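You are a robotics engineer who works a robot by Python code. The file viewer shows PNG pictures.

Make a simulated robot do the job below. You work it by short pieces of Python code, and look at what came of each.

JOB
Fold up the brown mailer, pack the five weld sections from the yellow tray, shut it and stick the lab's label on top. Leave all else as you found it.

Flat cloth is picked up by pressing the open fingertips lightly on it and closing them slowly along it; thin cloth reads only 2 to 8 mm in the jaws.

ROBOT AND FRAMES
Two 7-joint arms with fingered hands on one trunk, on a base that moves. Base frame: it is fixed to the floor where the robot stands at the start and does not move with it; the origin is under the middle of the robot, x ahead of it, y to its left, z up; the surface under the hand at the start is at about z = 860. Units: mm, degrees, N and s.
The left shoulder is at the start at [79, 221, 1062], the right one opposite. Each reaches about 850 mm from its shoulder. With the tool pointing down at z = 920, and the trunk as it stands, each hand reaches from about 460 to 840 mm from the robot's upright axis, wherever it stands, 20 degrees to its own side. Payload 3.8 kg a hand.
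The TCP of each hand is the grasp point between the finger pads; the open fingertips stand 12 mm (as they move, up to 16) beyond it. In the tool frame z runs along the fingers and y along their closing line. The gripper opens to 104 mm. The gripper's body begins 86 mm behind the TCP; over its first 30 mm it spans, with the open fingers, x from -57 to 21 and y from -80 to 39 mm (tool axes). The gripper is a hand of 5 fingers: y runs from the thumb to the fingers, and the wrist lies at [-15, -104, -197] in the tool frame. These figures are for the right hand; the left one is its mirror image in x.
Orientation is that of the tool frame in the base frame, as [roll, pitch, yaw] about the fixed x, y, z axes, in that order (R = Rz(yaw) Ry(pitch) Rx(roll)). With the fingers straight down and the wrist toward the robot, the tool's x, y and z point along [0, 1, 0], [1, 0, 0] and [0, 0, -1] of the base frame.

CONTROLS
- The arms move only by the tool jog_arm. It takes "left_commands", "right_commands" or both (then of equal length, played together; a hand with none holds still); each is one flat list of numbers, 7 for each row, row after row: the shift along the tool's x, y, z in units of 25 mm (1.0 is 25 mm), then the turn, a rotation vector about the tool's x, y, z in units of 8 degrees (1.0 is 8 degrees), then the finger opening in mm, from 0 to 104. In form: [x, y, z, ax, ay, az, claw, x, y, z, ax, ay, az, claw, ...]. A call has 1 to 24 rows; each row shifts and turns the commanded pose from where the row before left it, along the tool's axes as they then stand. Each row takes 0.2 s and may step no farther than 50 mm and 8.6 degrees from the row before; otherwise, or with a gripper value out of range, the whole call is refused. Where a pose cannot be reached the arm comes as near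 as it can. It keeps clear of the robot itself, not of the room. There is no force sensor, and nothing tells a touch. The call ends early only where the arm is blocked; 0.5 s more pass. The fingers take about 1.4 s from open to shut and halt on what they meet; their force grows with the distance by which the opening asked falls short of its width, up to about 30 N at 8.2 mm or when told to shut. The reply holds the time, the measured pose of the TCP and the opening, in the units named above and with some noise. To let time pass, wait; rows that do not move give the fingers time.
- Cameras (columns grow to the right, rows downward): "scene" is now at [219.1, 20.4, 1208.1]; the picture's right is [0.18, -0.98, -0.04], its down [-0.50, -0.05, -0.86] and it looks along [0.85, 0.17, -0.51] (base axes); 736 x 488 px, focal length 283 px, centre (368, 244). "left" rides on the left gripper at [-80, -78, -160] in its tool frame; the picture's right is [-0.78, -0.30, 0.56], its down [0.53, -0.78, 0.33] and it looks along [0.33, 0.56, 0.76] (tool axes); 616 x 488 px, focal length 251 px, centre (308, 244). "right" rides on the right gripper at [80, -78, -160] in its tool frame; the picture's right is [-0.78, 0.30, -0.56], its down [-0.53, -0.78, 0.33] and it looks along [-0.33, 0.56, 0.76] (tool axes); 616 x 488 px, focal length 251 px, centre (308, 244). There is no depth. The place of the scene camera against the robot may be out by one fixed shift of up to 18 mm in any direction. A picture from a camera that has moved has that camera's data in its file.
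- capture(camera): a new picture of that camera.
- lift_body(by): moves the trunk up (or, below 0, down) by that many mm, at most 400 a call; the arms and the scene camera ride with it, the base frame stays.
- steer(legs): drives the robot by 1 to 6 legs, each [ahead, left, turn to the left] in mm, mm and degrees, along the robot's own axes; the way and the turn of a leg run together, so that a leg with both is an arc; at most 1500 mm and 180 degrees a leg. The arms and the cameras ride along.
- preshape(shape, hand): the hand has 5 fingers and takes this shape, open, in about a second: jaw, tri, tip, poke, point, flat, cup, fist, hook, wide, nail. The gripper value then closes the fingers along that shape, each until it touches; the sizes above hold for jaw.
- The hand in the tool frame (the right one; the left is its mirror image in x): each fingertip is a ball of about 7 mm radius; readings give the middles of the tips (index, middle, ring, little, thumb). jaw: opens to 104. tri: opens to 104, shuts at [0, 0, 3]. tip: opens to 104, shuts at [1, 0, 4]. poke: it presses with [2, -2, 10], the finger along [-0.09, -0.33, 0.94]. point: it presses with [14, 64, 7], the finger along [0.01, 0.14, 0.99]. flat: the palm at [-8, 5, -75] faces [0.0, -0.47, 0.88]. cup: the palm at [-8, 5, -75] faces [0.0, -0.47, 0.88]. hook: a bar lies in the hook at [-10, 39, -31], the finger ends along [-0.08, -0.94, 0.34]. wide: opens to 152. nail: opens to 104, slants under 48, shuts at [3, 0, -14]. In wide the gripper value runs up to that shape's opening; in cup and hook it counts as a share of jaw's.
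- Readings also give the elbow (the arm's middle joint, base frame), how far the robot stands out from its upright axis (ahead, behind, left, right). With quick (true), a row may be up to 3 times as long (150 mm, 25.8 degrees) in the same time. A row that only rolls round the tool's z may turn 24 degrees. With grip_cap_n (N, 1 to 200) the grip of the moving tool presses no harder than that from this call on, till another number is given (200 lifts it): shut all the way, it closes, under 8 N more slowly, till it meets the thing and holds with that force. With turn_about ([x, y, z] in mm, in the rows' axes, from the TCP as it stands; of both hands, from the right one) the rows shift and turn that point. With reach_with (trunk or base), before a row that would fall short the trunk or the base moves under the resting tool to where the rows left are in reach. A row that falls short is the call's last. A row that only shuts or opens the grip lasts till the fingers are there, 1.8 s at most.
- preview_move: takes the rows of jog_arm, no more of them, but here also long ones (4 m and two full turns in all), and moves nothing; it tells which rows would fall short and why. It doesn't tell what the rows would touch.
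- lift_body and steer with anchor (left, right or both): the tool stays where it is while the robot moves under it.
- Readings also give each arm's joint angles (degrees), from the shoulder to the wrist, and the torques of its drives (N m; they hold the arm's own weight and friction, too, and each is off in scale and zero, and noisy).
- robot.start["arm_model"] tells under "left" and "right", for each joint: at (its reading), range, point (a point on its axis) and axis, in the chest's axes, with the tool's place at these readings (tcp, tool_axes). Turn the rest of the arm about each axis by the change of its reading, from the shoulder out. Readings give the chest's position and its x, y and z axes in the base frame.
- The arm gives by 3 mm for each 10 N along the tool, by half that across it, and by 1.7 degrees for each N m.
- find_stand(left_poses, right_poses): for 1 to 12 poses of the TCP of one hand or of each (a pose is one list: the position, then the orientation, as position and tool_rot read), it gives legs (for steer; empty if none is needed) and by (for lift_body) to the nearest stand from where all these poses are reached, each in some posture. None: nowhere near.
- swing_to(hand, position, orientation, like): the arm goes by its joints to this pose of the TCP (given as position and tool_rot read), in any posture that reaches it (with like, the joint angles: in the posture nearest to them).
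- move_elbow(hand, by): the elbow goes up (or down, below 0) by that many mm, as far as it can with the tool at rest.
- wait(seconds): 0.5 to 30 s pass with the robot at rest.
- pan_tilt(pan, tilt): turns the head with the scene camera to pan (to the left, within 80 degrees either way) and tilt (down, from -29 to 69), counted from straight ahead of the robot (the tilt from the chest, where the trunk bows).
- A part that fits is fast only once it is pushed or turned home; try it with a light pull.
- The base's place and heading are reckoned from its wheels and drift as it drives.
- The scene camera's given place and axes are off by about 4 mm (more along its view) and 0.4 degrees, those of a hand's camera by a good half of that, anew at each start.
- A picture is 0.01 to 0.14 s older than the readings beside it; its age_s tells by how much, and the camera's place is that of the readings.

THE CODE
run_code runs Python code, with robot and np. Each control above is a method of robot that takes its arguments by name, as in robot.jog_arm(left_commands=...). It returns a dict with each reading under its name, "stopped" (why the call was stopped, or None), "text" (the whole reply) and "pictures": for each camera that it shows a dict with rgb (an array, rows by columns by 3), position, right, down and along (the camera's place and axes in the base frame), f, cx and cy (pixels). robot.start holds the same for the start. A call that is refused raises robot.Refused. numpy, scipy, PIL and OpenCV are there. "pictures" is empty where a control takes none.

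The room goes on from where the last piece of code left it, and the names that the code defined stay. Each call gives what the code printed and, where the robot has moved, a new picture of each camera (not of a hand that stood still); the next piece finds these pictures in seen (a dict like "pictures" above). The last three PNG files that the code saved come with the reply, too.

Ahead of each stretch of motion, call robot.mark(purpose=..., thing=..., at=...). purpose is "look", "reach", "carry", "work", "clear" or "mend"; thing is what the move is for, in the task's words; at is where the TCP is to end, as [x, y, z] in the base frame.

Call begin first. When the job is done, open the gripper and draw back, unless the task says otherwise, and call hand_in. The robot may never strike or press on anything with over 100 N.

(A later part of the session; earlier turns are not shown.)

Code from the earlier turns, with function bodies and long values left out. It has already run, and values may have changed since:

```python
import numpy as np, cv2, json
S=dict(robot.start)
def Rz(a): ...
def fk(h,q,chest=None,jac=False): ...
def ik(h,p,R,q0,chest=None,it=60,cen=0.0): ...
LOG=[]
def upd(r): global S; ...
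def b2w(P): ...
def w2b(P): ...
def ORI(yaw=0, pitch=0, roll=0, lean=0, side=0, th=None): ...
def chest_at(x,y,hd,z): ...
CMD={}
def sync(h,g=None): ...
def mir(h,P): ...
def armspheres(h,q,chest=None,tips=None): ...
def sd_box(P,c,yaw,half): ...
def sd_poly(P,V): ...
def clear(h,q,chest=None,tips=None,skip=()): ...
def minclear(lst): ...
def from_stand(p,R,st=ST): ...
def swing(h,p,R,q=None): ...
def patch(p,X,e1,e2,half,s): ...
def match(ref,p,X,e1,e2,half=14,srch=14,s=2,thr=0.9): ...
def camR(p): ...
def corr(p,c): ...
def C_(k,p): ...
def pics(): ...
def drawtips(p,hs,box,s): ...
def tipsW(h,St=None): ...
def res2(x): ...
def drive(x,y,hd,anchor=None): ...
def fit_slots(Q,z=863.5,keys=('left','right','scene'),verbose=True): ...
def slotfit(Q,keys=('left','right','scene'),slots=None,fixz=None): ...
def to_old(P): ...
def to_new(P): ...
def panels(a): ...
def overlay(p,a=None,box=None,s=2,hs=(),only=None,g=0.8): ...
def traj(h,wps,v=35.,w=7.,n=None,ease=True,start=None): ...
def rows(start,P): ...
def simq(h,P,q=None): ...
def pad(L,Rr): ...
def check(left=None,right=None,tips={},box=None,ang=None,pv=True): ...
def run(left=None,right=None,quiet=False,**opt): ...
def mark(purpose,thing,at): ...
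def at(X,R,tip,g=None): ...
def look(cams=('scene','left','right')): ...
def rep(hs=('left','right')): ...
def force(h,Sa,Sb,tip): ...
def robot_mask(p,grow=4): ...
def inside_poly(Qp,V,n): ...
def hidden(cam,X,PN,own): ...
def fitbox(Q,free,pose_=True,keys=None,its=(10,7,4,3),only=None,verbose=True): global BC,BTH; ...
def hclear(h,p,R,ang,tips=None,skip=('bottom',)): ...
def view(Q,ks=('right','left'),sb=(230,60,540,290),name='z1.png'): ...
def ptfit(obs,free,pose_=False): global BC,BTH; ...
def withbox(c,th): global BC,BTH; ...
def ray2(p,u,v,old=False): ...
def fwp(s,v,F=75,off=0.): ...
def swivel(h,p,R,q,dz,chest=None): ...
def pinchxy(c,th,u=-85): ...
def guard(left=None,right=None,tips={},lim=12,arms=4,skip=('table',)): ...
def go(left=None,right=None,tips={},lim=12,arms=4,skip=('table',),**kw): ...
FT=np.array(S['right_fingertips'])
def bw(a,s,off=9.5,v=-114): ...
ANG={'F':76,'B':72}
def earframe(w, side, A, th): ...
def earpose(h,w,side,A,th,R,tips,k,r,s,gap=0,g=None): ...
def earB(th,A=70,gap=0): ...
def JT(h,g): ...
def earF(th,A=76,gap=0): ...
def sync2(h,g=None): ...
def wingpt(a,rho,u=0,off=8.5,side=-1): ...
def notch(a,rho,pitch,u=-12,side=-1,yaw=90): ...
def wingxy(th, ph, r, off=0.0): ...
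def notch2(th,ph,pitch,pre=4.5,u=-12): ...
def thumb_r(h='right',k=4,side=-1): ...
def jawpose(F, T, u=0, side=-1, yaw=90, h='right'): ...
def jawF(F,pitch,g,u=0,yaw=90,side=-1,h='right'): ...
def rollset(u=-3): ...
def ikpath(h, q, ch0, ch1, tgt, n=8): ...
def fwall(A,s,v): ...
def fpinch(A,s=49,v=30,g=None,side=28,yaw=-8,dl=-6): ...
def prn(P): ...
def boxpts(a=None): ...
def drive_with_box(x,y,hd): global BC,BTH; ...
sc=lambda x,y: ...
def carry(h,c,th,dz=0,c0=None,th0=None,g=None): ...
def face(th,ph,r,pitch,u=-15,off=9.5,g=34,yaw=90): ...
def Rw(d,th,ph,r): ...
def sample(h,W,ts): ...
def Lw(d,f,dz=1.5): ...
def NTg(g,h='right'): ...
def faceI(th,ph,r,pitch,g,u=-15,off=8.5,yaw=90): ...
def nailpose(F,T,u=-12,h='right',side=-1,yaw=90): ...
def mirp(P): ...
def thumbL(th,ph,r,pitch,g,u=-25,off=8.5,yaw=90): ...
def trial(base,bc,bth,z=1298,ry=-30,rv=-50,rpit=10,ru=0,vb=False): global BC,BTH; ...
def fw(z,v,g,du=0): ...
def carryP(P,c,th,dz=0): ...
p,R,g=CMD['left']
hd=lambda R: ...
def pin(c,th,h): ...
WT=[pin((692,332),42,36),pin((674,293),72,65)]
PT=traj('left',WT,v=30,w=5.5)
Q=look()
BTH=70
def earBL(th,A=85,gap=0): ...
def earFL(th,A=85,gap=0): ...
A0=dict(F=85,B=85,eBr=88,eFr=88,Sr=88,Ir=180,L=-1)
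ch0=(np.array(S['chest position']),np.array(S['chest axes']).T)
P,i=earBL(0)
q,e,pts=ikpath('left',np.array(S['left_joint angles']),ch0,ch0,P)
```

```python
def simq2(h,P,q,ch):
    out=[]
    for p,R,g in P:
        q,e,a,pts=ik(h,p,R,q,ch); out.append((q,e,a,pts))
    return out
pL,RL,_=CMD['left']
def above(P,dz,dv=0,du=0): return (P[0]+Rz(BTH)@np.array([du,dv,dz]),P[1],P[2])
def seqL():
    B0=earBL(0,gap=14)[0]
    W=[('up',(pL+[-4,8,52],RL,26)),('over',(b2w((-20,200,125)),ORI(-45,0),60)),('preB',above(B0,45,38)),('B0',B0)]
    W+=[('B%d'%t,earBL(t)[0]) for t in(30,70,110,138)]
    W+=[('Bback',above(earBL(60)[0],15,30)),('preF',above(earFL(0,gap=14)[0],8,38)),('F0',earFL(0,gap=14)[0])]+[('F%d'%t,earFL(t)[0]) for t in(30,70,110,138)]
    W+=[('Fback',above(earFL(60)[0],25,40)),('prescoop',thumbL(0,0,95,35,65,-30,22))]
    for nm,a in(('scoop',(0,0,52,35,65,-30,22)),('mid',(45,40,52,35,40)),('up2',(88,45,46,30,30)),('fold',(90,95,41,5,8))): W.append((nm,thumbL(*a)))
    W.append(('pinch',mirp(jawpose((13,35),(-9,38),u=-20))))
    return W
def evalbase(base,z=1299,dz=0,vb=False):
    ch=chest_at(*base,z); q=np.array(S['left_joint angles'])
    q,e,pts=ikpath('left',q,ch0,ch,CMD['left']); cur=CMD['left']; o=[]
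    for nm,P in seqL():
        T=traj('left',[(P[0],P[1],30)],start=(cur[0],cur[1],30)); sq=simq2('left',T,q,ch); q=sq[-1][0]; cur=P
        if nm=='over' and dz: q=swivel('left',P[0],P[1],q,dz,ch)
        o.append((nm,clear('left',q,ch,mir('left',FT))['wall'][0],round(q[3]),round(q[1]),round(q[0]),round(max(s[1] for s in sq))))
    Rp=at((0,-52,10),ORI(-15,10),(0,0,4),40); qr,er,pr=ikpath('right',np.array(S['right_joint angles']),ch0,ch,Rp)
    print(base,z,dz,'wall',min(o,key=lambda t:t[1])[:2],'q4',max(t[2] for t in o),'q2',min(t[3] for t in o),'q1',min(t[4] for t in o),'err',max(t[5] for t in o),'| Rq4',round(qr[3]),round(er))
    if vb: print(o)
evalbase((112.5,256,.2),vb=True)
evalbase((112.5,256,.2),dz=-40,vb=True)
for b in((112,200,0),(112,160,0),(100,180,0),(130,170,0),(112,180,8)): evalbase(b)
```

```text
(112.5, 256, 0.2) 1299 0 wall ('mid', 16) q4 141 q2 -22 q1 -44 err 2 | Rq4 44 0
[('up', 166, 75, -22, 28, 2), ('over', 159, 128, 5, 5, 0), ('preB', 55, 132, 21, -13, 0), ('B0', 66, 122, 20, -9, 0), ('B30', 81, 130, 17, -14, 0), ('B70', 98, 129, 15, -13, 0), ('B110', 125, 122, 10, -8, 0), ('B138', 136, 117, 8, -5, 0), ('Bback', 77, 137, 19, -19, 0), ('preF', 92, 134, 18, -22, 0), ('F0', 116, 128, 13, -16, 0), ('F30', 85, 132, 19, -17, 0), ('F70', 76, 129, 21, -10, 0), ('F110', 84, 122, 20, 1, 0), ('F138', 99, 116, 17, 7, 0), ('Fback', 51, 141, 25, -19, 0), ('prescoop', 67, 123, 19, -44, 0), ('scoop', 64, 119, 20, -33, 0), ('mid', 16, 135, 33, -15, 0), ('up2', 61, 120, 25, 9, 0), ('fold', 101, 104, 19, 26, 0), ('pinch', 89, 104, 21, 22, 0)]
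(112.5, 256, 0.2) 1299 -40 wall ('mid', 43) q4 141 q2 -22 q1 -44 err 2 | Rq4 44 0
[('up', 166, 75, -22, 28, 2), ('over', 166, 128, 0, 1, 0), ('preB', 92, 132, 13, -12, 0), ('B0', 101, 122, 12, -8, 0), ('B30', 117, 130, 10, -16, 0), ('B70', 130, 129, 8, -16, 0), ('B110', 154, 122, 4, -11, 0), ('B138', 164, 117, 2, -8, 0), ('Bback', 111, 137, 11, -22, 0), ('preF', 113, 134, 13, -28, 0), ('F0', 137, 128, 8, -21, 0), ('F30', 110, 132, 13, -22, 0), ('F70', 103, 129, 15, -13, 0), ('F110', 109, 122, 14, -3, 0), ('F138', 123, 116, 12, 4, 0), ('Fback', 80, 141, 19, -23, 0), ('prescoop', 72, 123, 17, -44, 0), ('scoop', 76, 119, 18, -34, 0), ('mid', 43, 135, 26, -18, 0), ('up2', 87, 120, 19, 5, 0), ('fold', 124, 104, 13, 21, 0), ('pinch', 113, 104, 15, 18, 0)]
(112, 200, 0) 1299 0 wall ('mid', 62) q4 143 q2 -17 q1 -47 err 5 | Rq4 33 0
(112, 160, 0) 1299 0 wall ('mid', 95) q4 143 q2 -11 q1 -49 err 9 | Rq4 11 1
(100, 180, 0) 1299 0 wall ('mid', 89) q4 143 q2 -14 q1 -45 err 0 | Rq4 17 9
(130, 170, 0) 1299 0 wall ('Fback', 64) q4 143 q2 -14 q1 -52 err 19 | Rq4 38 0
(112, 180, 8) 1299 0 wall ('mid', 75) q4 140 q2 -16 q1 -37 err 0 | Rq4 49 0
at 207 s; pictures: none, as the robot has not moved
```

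```python
B0=earBL(0,gap=14)[0]; preB=above(B0,42,34)
WL=[(pL+[0,0,14],RL,24),(pL+[-4,10,56],RL,26),(b2w((-30,195,128)),ORI(-45,0),50),(preB[0],preB[1],70)]
PL=traj('left',WL,v=30,w=7)
RP=ORI(-12,3)
sync2('right',40.)
WR=[(b2w((-60,-60,135)),ORI(-18,2),40),at((0,-52,100),RP,(0,0,4),40),at((0,-52,30),RP,(0,0,4),40)]
PR=traj('right',WR,v=30)
PR=[CMD['right']]*6+PR
ANG.update(F=85.5)
check(left=PL,right=PR,tips={'left':JT('right',24),'right':JT('right',40)},box='both')
```

```text
left 22 rows; ikerr 1.0 margin [ 52.   1. 100.   5. 115.   1.  71.] q end [-14.  17.  10. 132.  29. -97.  13.] elbow [  87.  564. 1023.]
    {'table': (48, 'thumb', 0), 'printer': (3, 'thumb', 0), 'label': (21, 'thumb', 0), 'card': (143, 'cam', 0), 'wall': (76, 'upper', 15)}
right 22 rows; ikerr 0.0 margin [ 97.  28.  91.  15.  94.  51. 133.] q end [ 57.   5. -55.  42.  70. -49. -39.] elbow [ 383.   29. 1150.]
    {'table': (24, 'thumb', 21), 'printer': (38, 'f0', 6), 'label': (40, 'f0', 0), 'card': (96, 'palm', 10), 'wall': (432, 'f0', 18)}
    arms apart (22, 'wrist', 'palm', 0)
    box left {'F': (10, 'f3', 0)}
    box right {'eBr': (14, 'f3', 21), 'spr': (11, 'f3', 21), 'Ir': (11, 'f3', 21), 'Sr': (17, 'f3', 21)}
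    preview: left hand would fall short: row 2, 3, 4 (row 2: the arm would meet the robot's body; short by 6.0 mm and 0.0 degrees; another posture of the arm reaches the last pose; with reach_with the robot looks for a place from which the rows are in reach) | left fingertips at the last pose, as now bent (base frame): [[439.0, 491.0, 939.0], [437.0, 510.0, 936.0], [438.0, 525.0, 939.0], [437.0, 542.0, 946.0], [
at 207 s; pictures: scene
```

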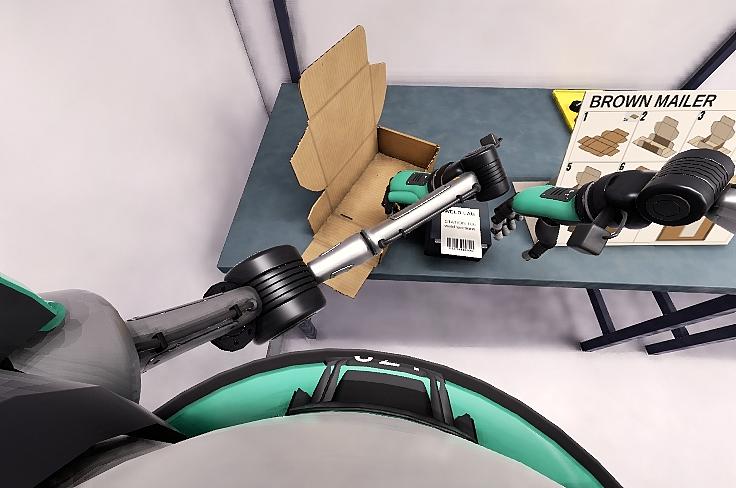

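```python
Rb=Rz(BTH)
WL=[(pL+Rb@np.array([0,8,18]),Rz(-8)@RL,20),(pL+Rb@np.array([2,32,55]),Rz(-22)@RL,24),(b2w((-30,200,120)),ORI(-48,0),50),(preB[0],preB[1],70)]
PL=[(pL,RL,16.)]+traj('left',WL,v=30,w=7,start=(pL,RL,16.))
PR=[CMD['right']]*4+traj('right',WR,v=30)
check(left=PL,right=PR,tips={'left':JT('right',16),'right':JT('right',40)},box='both')
```

```text
left 20 rows; ikerr 0.0 margin [ 49.   8.  98.   5. 122.   1.  70.] q end [-17.  41.   4. 132.  42. -84.  30.] elbow [  89.  667. 1083.]
    {'table': (46, 'thumb', 0), 'printer': (6, 'thumb', 0), 'label': (23, 'thumb', 0), 'card': (143, 'cam', 0), 'wall': (-26, 'upper', 14)}
right 20 rows; ikerr 0.0 margin [ 97.  28.  91.  15.  94.  51. 133.] q end [ 57.   5. -55.  42.  70. -49. -39.] elbow [ 383.   29. 1150.]
    {'table': (24, 'thumb', 19), 'printer': (38, 'f0', 4), 'label': (40, 'f0', 0), 'card': (96, 'palm', 8), 'wall': (432, 'f0', 16)}
    arms apart (21, 'wrist', 'palm', 0)
    box left {'F': (3, 'f2', 2)}
    box right {'eBr': (14, 'f3', 19), 'spr': (11, 'f3', 19), 'Ir': (11, 'f3', 19), 'Sr': (17, 'f3', 19)}
    preview: every row is in reach | left fingertips at the last pose, as now bent (base frame): [[439.0, 491.0, 939.0], [437.0, 510.0, 936.0], [438.0, 525.0, 939.0], [438.0, 541.0, 946.0], [428.0, 497.0, 943.0]] | right fingertips at the last pose, as now bent (base frame): [[736.0, 297.0, 894.0], [750.0, 288.0, 894.0], [764.0, 278.0, 898.0], [778.0, 272.0, 911.0], [712.0, 248.0, 893.0]]
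at 207 s; pictures: scene
```

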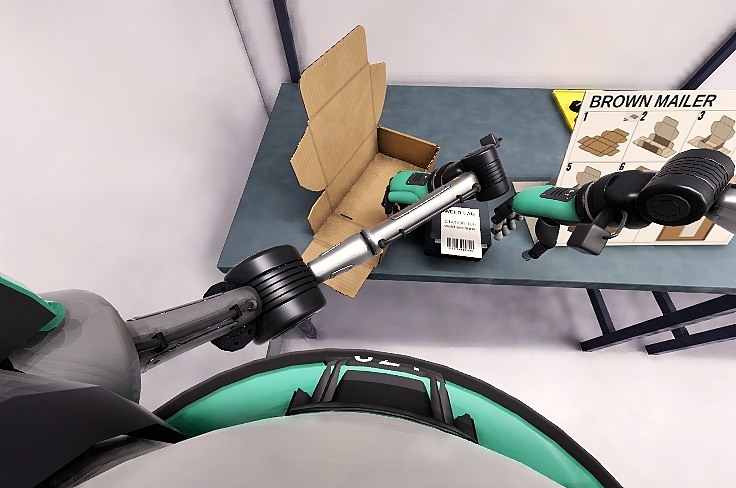

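```python
def tryp(WL,show=True):
    PL=[(pL,RL,16.)]+traj('left',WL,v=30,w=7,start=(pL,RL,16.))
    sq=simq('left',PL); qs=np.array([s[0] for s in sq])
    w=min(clear('left',s[0],tips=JT('left',20))['wall'][0] for s in sq)
    pv=robot.preview_move(left_commands=rows(CMD['left'],PL[:24]))['text'][:70]
    print(len(PL),qs[-1].round(),sq[-1][3][3].round(),'wall',w,'q2min',qs[:,1].min().round(),'q6',qs[:,5].min().round(),'q4',qs[:,3].max().round(),pv)
    return PL
w0=[(pL+Rb@np.array([0,8,18]),Rz(-8)@RL,20),(pL+Rb@np.array([2,32,52]),Rz(-20)@RL,24)]
for X,yaw,pit in(((-30,200,110),-48,0),((-10,150,110),-85,0),((-40,230,105),-30,0),((0,250,105),-30,0),((-30,200,110),-48,25),((-30,200,110),-48,-20),((-10,170,105),-66,25),((-40,220,110),-35,30)):
    print(X,yaw,pit,end=' '); tryp(w0+[(b2w(X),ORI(yaw,pit),50),(preB[0],preB[1],70)])
```

```text
(-30, 200, 110) -48 0 15 [-17.  41.   4. 132.  42. -84.  30.] [  89.  665. 1082.] wall -25 q2min -15.0 q6 -114.0 q4 139.0 every row is in reach
left fingertips at the last pose, as now bent (b
(-10, 150, 110) -85 0 21 [-17.  43.   4. 132.  43. -83.  31.] [  90.  672. 1087.] wall -31 q2min -15.0 q6 -114.0 q4 132.0 every row is in reach
left fingertips at the last pose, as now bent (b
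(-40, 230, 105) -30 0 16 [-15.  27.   8. 132.  35. -92.  20.] [  85.  610. 1043.] wall 31 q2min -15.0 q6 -114.0 q4 139.0 every row is in reach
left fingertips at the last pose, as now bent (b
(0, 250, 105) -30 0 17 [-16.  30.   7. 132.  36. -90.  22.] [  85.  621. 1050.] wall 20 q2min -15.0 q6 -114.0 q4 141.0 every row is in reach
left fingertips at the last pose, as now bent (b
(-30, 200, 110) -48 25 17 [-10.  79. -15. 132.  54. -57.  55.] [ 146.  758. 1234.] wall -113 q2min -15.0 q6 -114.0 q4 143.0 every row is in reach
left fingertips at the last pose, as now bent (b
(-30, 200, 110) -48 -20 16 [ -12.    8.   13.  132.   23. -100.    4.] [  94.  518. 1011.] wall 123 q2min -15.0 q6 -114.0 q4 134.0 every row is in reach
left fingertips at the last pose, as now bent (b
(-10, 170, 105) -66 25 18 [ -3.  82. -23. 132.  55. -55.  57.] [ 153.  761. 1247.] wall -115 q2min -15.0 q6 -114.0 q4 138.0 every row is in reach
left fingertips at the last pose, as now bent (b
(-40, 220, 110) -35 30 18 [-10.  79. -15. 132.  54. -58.  54.] [ 145.  758. 1232.] wall -112 q2min -15.0 q6 -114.0 q4 143.0 left hand would fall short: row 14 (row 14: joint 4 at its end (1 is a
at 207 s; pictures: scene
```

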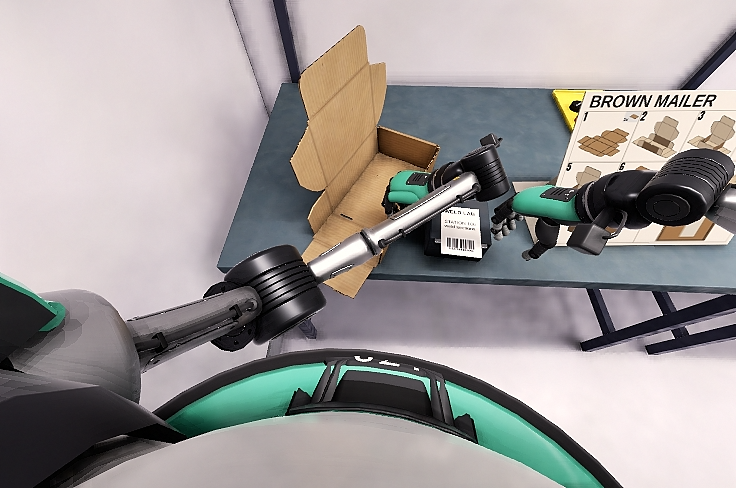

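```python
PL=tryp(w0+[(b2w((-30,200,112)),ORI(-48,-17),50),(preB[0],preB[1],70)])
PR=[CMD['right']]*4+traj('right',WR,v=32)
PL,PR,n=pad(PL,PR)
tps={'left':JT('right',16),'right':JT('right',40)}
check(left=PL,right=PR,tips=tps,box='both',pv=False)
mark('reach','left back ear; right hand to the box floor',preB[0])
k=9
pred=simq('left',PL[:k])[-1][0]
r=go(left=PL[:k],right=PR[:k],tips=tps,lim=5,quiet=True)
print('pred',pred.round(),'real',np.round(S['left_joint angles']))
if not r['stopped']:
    r=go(left=PL[k:],right=PR[k:],tips=tps,lim=30)
Q=look(); fitbox(Q,['F','B']); view(Q)
```

```text
16 [-13.  16.  11. 132.  28. -97.  11.] [  88.  557. 1021.] wall 83 q2min -15.0 q6 -114.0 q4 135.0 every row is in reach
left fingertips at the last pose, as now bent (b
left 19 rows; ikerr 0.0 margin [ 53.   8.  99.   9. 131.   1.  70.] q end [-13.  16.  11. 132.  28. -97.  11.] elbow [  88.  557. 1021.]
    {'table': (46, 'thumb', 0), 'printer': (6, 'thumb', 0), 'label': (23, 'thumb', 0), 'card': (143, 'cam', 0), 'wall': (83, 'upper', 15)}
right 19 rows; ikerr 0.0 margin [ 97.  28.  91.  15.  94.  51. 133.] q end [ 57.   5. -55.  42.  70. -49. -39.] elbow [ 383.   29. 1150.]
    {'table': (24, 'thumb', 18), 'printer': (38, 'f0', 4), 'label': (40, 'f0', 0), 'card': (97, 'palm', 8), 'wall': (432, 'f0', 16)}
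    arms apart (21, 'wrist', 'palm', 0)
    box left {'F': (4, 'f2', 2)}
    box right {'eBr': (14, 'f3', 18), 'spr': (11, 'f3', 18), 'Ir': (11, 'f3', 18), 'Sr': (17, 'f3', 18)}
pred [   9.    0.  -29.  121.  -14. -114.   44.] real [  14.    8.  -33.  121.   -5. -115.   53.]
L box [111.2 300.5  80.7] err [ 0.4 -0.2  0.8] [ 1.2  1.4 -0.1] rot [ 0.1 -0.1 -0. ] g 68.6 q [-16.  30.   7. 132.  36. -90.  22.] elb [  84.  623. 1050.]
    tips [118.7 261.8  66.2] [134.4 268.4  62.5] [151.  274.7  63.1] [167.7 275.4  72.8] [ 95.5 339.2  90.4] tq [5.39, 3.99, 2.85, 5.63, 0.06, 0.58, 0.05]
R box [  1.3 -51.6  35.5] err [2.  0.5 1.6] [1.  0.2 1.3] rot [-0.3  0.1  0.1] g 40.0 q [ 57.   5. -54.  42.  68. -50. -39.] elb [ 382.   28. 1146.]
    tips [ 29.3 -51.9  32.8] [ 25.1 -68.7  33.5] [ 22.  -83.9  36.6] [ 19.9 -99.4  49.7] [-25.1 -46.3  31.2] tq [17.73, 0.1, 3.45, 4.88, 0.38, 0.63, 0.15]
t 212.4 chest [90.3, 252.8, 1299.0]
fit [679.3 287.4] 69.64 {'F': 84.9, 'B': 85.0, 'L': -0.9, 'eBr': 88, 'eFr': 88, 'K': -0.0, 'Sr': 87.0, 'Ir': 180} n {'scene': 217, 'left': 90, 'right': 43} med 0.69 {'F': 34, 'B': 0}
at 212 s; pictures: scene, right, left, z1.png, z2.png
```

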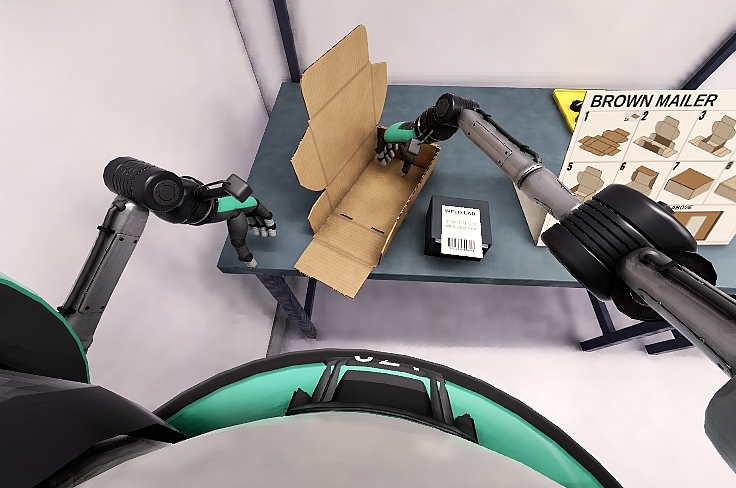

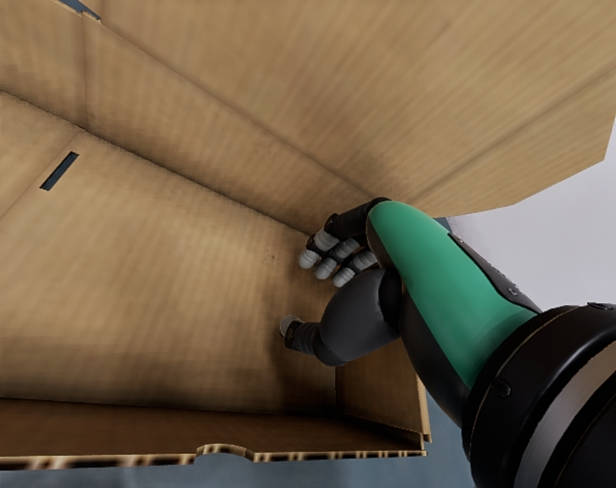

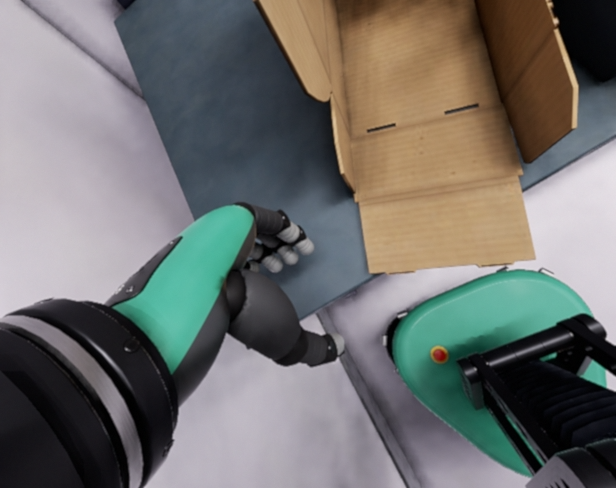

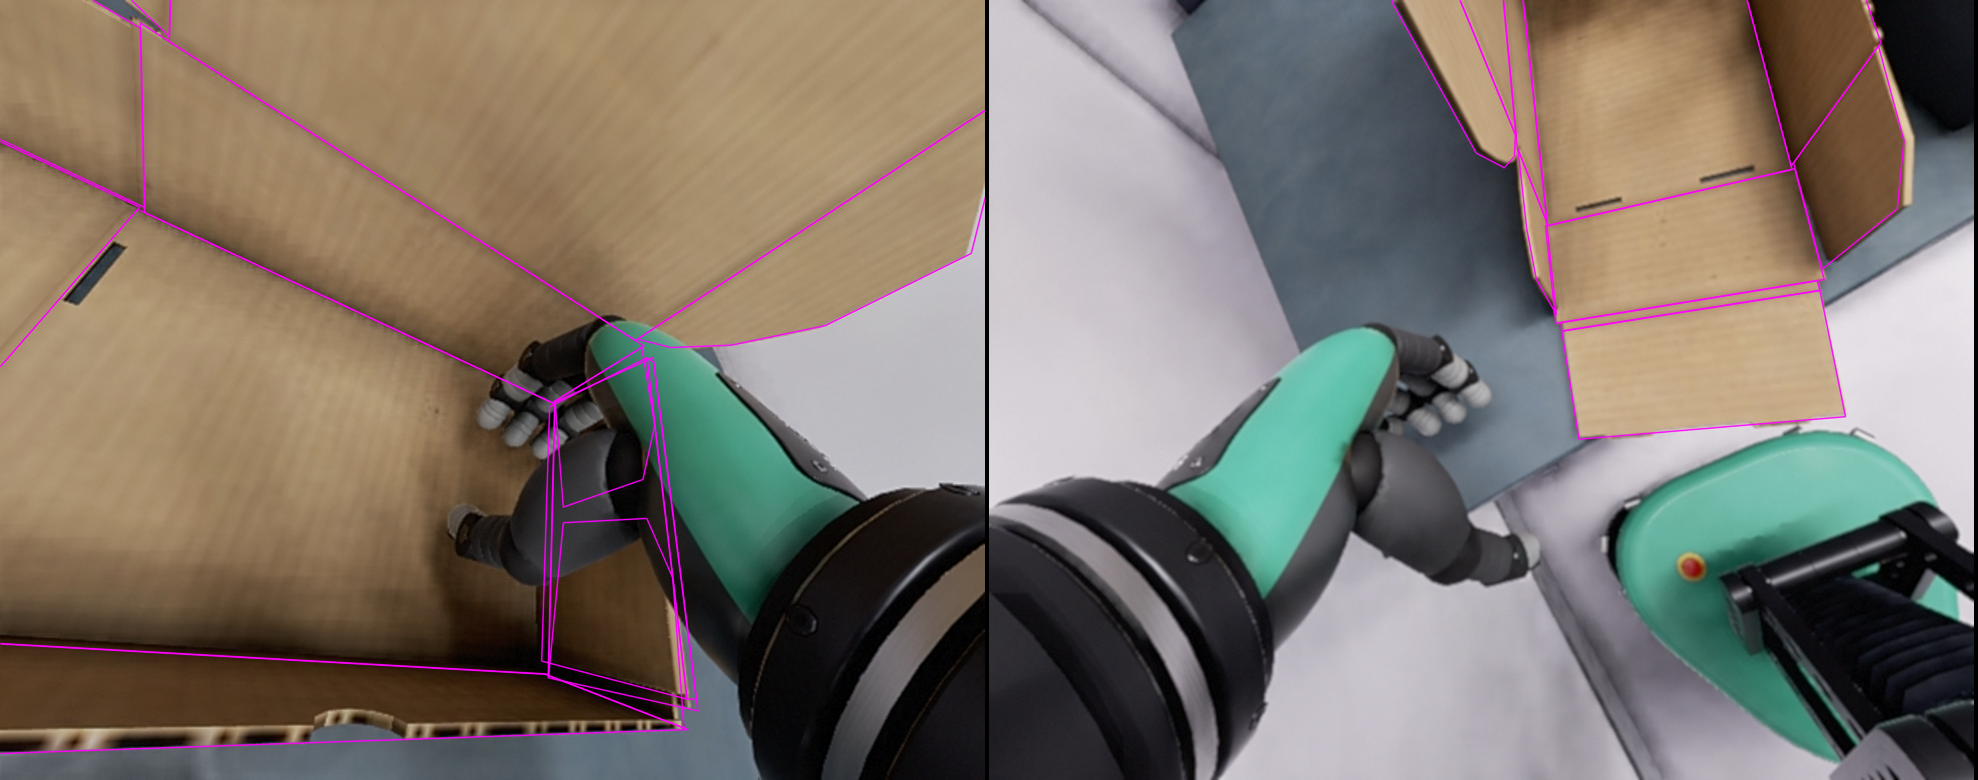

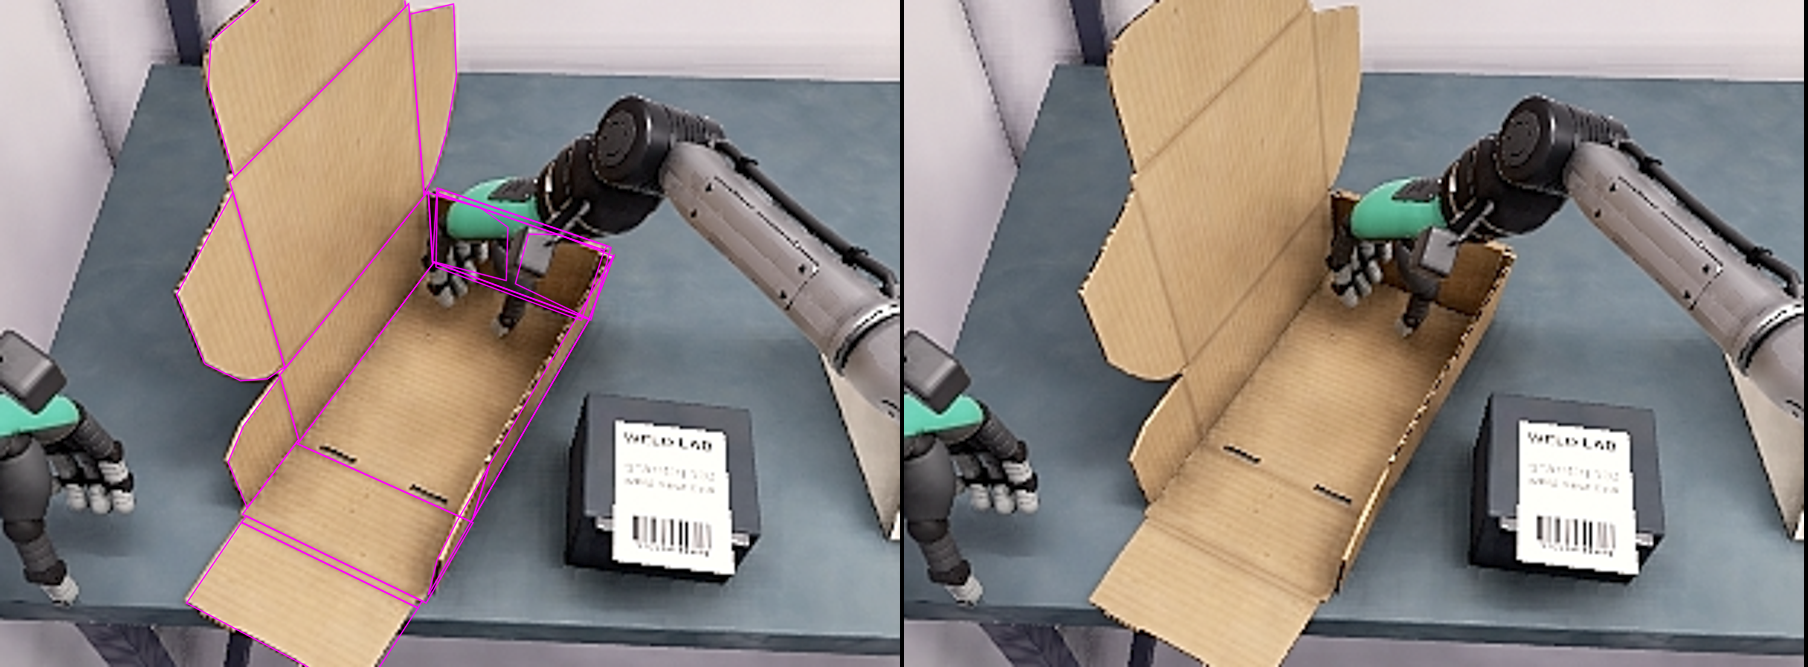

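```python
mark('reach','left back ear',earBL(0)[0][0])
r=upd(robot.move_elbow(hand='left',by=-28)); print(r['stopped'],S['left_elbow'])
r=upd(robot.preshape(shape='flat',hand='left')); sync2('left',104.); sync2('right',40.)
print(S['left_fingertips'],S['left_grip_width'])
SR0=dict(S)
RP=ORI(-12,3)
PR=traj('right',[at((0,-52,12),RP,(0,0,4),40),at((0,-52,-1),RP,(0,0,4),40)],v=8)
PL=traj('left',[above(earBL(0,gap=14)[0],8,8),earBL(0,gap=8)[0]],v=14)
PL=[(a,b,104.) for a,b,c in PL]
tps={'left':mir('left',np.array(S['left_fingertips']))}
tps={}
check(left=PL,right=PR,box=True)
```

```text
None [86.9, 565.2, 1021.0]
[[-11.2, 92.4, -20.6], [10.9, 103.8, -16.8], [32.3, 91.2, -16.7], [53.7, 73.8, -34.3], [-46.8, 53.0, -45.5]] 95.7
left 6 rows; ikerr 0.0 margin [ 53.  39. 137.  13. 135.  19. 159.] q end [-10.  16.   4. 123.  24. -90.  13.] elbow [ 105.  554. 1018.]
    {'table': (16, 'f2', 5), 'printer': (240, 'thumb', 5), 'label': (258, 'thumb', 5), 'card': (492, 'thumb', 5), 'wall': (76, 'upper', 0)}
right 6 rows; ikerr 0.0 margin [113.  23.  94.  28.  92.  66. 123.] q end [ 57.  -0. -52.  30.  72. -46. -49.] elbow [ 384.   54. 1151.]
    {'table': (-7, 'thumb', 5), 'printer': (71, 'cuff', 5), 'label': (83, 'cam', 5), 'card': (154, 'fore', 1), 'wall': (432, 'f0', 0)}
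    arms apart (208, 'thumb', 'cam', 5)
    box left {'eBl': (6, 'thumb', 5)}
    box right {'eBr': (13, 'f3', 5), 'spr': (10, 'palm', 4), 'Ir': (9, 'f3', 4), 'bottom': (-7, 'thumb', 4), 'Sr': (16, 'f3', 5), 'eFr': (17, 'palm', 5)}
    preview: every row is in reach | left fingertips at the last pose, as now bent (base frame): [[560.0, 471.0, 895.0], [570.0, 492.0, 885.0], [556.0, 513.0, 884.0], [543.0, 537.0, 901.0], [533.0, 441.0, 938.0]] | right fingertips at the last pose, as now bent (base frame): [[737.0, 296.0, 861.0], [751.0, 287.0, 861.0], [766.0, 277.0, 865.0], [779.0, 271.0, 877.0], [713.0, 247.0, 859.0]]
at 214 s; pictures: scene, left
```

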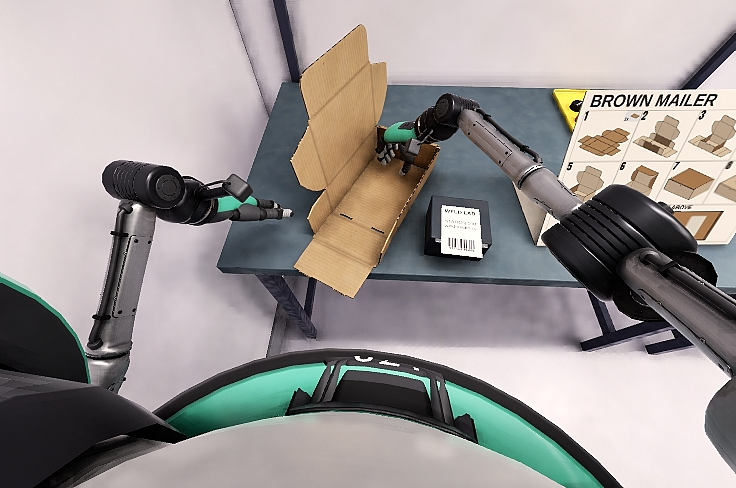

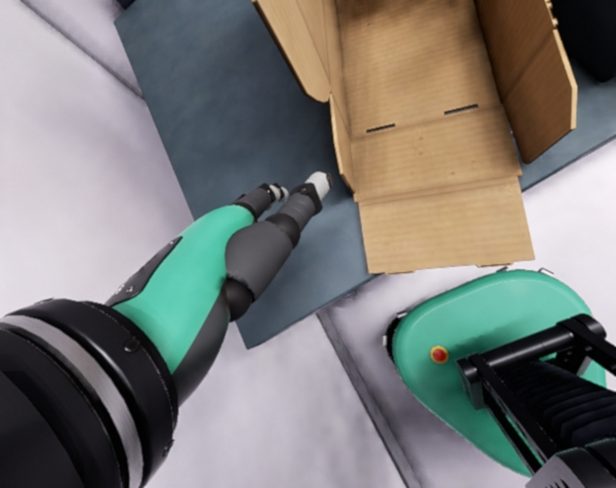

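```python
FT_old=FT.copy(); FT=mir('left',np.array(S['left_fingertips'])); print(FT)
ths=[0,12,25,40,55,70,85,100,112,124,132]
for th in ths+[140]:
    P,i=earBL(th); print(th,w2b(P[0]).round(),i,hclear('left',P[0],P[1],{**A0,'eBl':th},mir('left',FT),skip=()), hclear('left',P[0],P[1],{**A0,'eBl':th},FT,skip=()))
```

```text
[[ 11.2  92.4 -20.6]
 [-10.9 103.8 -16.8]
 [-32.3  91.2 -16.7]
 [-53.7  73.8 -34.3]
 [ 46.8  53.  -45.5]]
0 [ 67. 267.  41.] ('f0', 73, 70) {'eBl': (3, 'f0')} {'eBl': (-5, 'f2')}
12 [ 54. 270.  38.] ('f0', 76, 68) {'eBl': (2, 'f0')} {'eBl': (-4, 'f2'), 'Sl': (21, 'f1')}
25 [ 42. 270.  34.] ('f0', 59, 33) {'eBl': (1, 'f0'), 'Sl': (20, 'f1')} {'eBl': (-5, 'f2'), 'Sl': (21, 'f1')}
40 [ 30. 265.  30.] ('f0', 61, 31) {'eBl': (1, 'f0'), 'Sl': (20, 'f1')} {'eBl': (-6, 'f2'), 'Sl': (21, 'f1')}
55 [ -3. 259.  32.] ('f1', 60, 30) {'eBl': (0, 'f0')} {'eBl': (-3, 'f1')}
70 [ -5. 248.  30.] ('f0', 79, 32) {'eBl': (2, 'f0')} {'eBl': (-7, 'f1')}
85 [-12. 229.  27.] ('f1', 53, 29) {'eBl': (1, 'f1')} {'eBl': (-7, 'f1')}
100 [-17. 214.  24.] ('f1', 54, 28) {'eBl': (2, 'f1')} {'eBl': (-2, 'f1')}
112 [-18. 201.  21.] ('f1', 55, 28) {'eBl': (2, 'f1')} {'eBl': (2, 'f1')}
124 [-17. 189.  18.] ('f1', 56, 27) {'bottom': (25, 'f1'), 'B': (23, 'f3'), 'eBl': (1, 'f1')} {'bottom': (25, 'f1'), 'eBl': (6, 'f1')}
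132 [-14. 181.  16.] ('f1', 57, 27) {'bottom': (24, 'f2'), 'B': (17, 'f3'), 'eBl': (1, 'f1')} {'bottom': (24, 'f2'), 'eBl': (9, 'f1')}
140 [-10. 174.  15.] ('f1', 57, 27) {'bottom': (24, 'f2'), 'B': (10, 'f3'), 'eBl': (2, 'f1')} {'bottom': (24, 'f2'), 'eBl': (12, 'f0')}
at 214 s; pictures: none, as the robot has not moved
```

```python
PL=traj('left',[above(earBL(0,gap=14)[0],8,8),earBL(0,gap=6)[0]],v=14); PL=[(a,b,104.) for a,b,c in PL]
PL,PR,n=pad(PL,PR)
PS=traj('left',[earBL(t)[0] for t in(12,25,40,70,85,100,112,124,132)],v=14,w=5,start=PL[-1])
mark('reach','box floor and left back ear',PL[-1][0])
r=go(left=PL,right=PR,quiet=True); print(force('right',S,SR0,np.zeros(3))[0]); SL0=dict(S)
mark('work','fold in the left back ear',PS[-1][0])
r=go(left=PS)
print(force('left',S,SL0,np.array(S['left_fingertips'][1]))[0])
Q=look(); ANG['eBl']=126; fitbox(Q,['eBl','B','F']); view(Q)
```

```text
[-6.   2.8 24.6]
L box [-14.  182.3  18.2] err [0.3 2.1 1.7] [0.6 0.9 1.8] rot [-0.5  0.1 -0.2] g 0.1 q [ -5.  11. -28. 118. -12. -76.  32.] elb [ 125.  520. 1009.]
    tips [10.8 87.  45.4] [35.2 86.7 38.1] [ 51.4 104.   41.9] [ 65.4 132.3  54.4] [-31.9 115.   65.4] tq [6.61, -1.35, 0.93, 7.28, -0.62, 0.94, 0.08]
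R box [  0.7 -52.7  14.8] err [ 0.6 -1.5 11.8] [ 1.3  0.1 11.9] rot [-0.4  0.7  0.3] g 40.3 q [ 58.  -0. -52.  30.  71. -47. -47.] elb [ 386.   57. 1157.]
    tips [ 28.7 -52.9  11.8] [ 24.6 -69.7  12.7] [ 21.5 -84.9  15.8] [  19.6 -100.4   28.9] [-26.8 -47.2  10.3] tq [6.25, 0.52, -0.86, -0.43, -0.58, 0.09, -0.24]
t 220.1 chest [87.1, 251.9, 1299.2]
[-0.5 -0.6 -2.9]
fit [678.3 287.9] 69.39 {'F': 86.1, 'B': 85.1, 'L': -0.9, 'eBr': 88, 'eFr': 88, 'K': -0.0, 'Sr': 87.0, 'Ir': 180, 'eBl': 137.5} n {'scene': 165, 'left': 92, 'right': 50} med 0.47 {'eBl': 15, 'B': 0, 'F': 45}
at 220 s; pictures: scene, right, left, z1.png, z2.png
```

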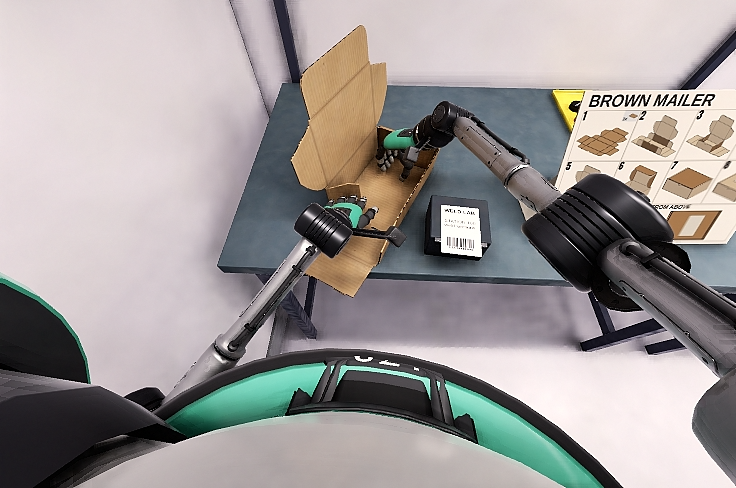

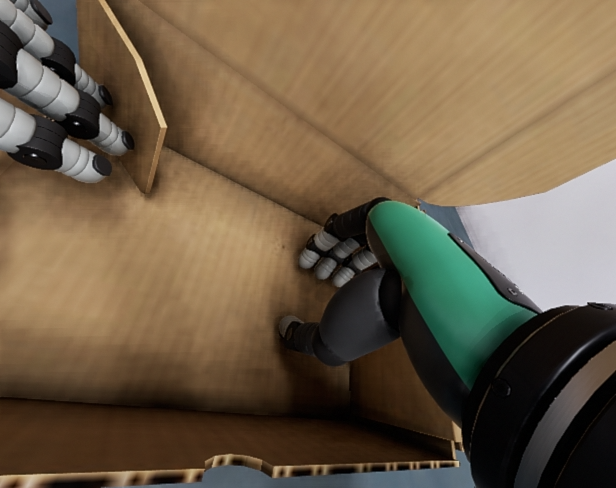

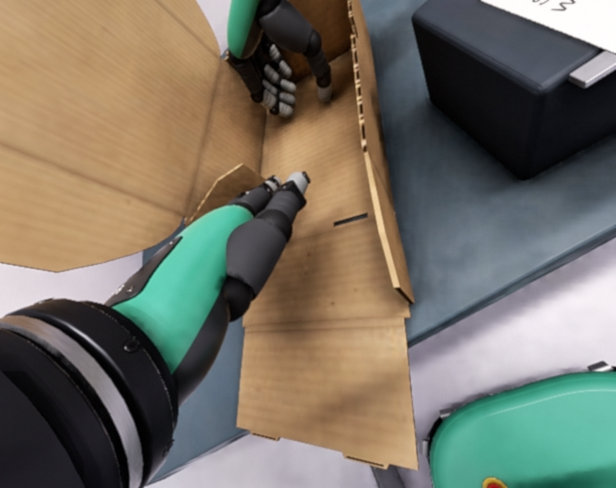

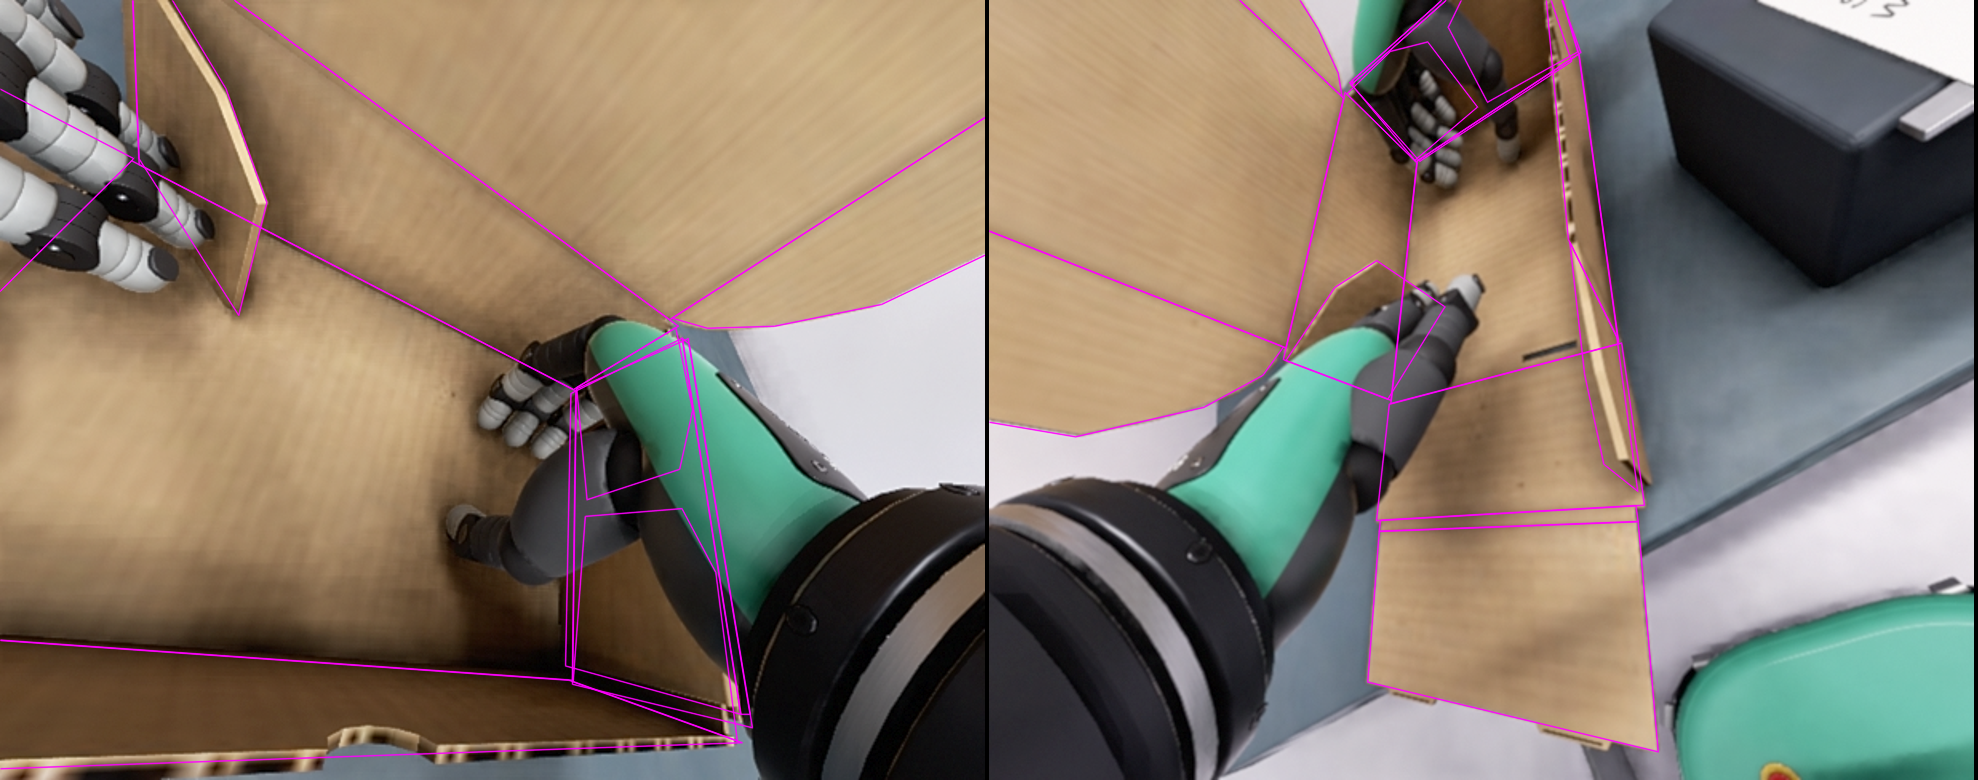

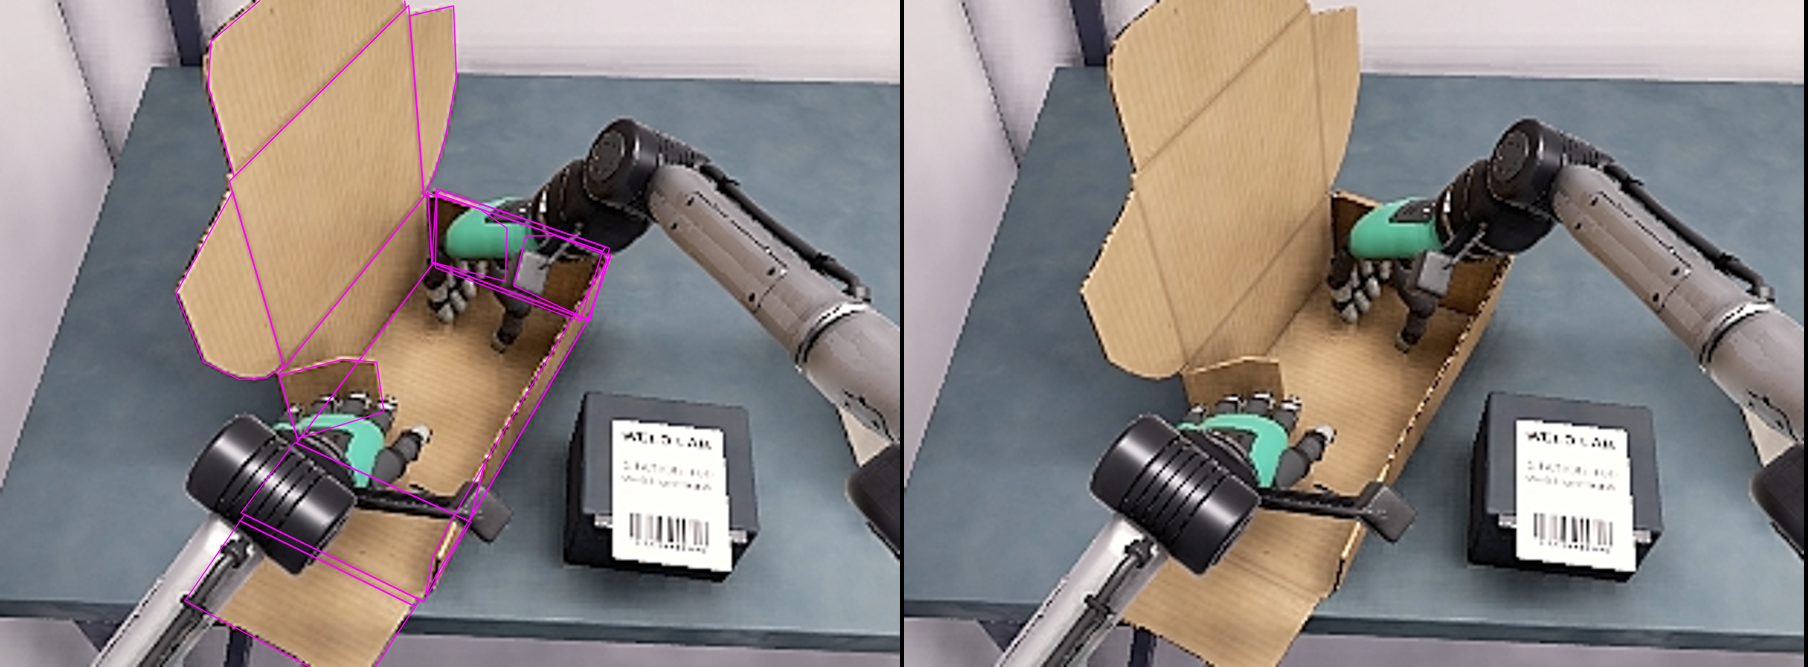

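```python
S1=dict(S)
PS=traj('left',[earBL(140)[0]],n=3)
r=go(left=PS+[PS[-1]]*6)
print(force('left',S,S1,np.array(S['left_fingertips'][1]))[0])
Q=look(); ANG['eBl']=140; fitbox(Q,['eBl','B']); view(Q,sb=None)
```

```text
L box [-11.  175.2  16.3] err [-0.9  1.2  1.1] [-0.8  1.2  0.8] rot [-0.2  0.2 -0.1] g 0.1 q [ -3.  12. -29. 116. -11. -75.  34.] elb [ 134.  523. 1010.]
    tips [14.4 80.  43.6] [39.3 79.9 36.4] [54.9 97.2 40. ] [ 68.7 125.7  52.6] [-28.4 107.8  63.5] tq [7.2, -1.34, 0.98, 7.0, -0.53, 0.78, 0.09]
R box [  0.9 -53.6  14.6] err [ 1.  -1.5 12. ] [ 1.2  0.4 11.2] rot [-0.4  0.7  0.3] g 40.3 q [ 58.  -0. -52.  30.  71. -47. -47.] elb [ 386.   57. 1157.]
    tips [ 28.9 -53.7  11.6] [ 24.8 -70.5  12.4] [ 21.8 -85.7  15.6] [  20.1 -101.3   28.7] [-26.6 -48.3  10. ] tq [5.98, 1.04, -1.09, -0.36, -0.73, -0.08, -0.19]
t 222.4 chest [87.2, 251.9, 1299.4]
[-0.1 -0.2  0.5]
fit [679.1 287.9] 69.34 {'F': 86.1, 'B': 85.0, 'L': -0.9, 'eBr': 88, 'eFr': 88, 'K': -0.0, 'Sr': 87.0, 'Ir': 180, 'eBl': 147.4} n {'scene': 168, 'left': 93, 'right': 43} med 0.59 {'eBl': 19, 'B': 0}
at 222 s; pictures: scene, left, z1.png
```

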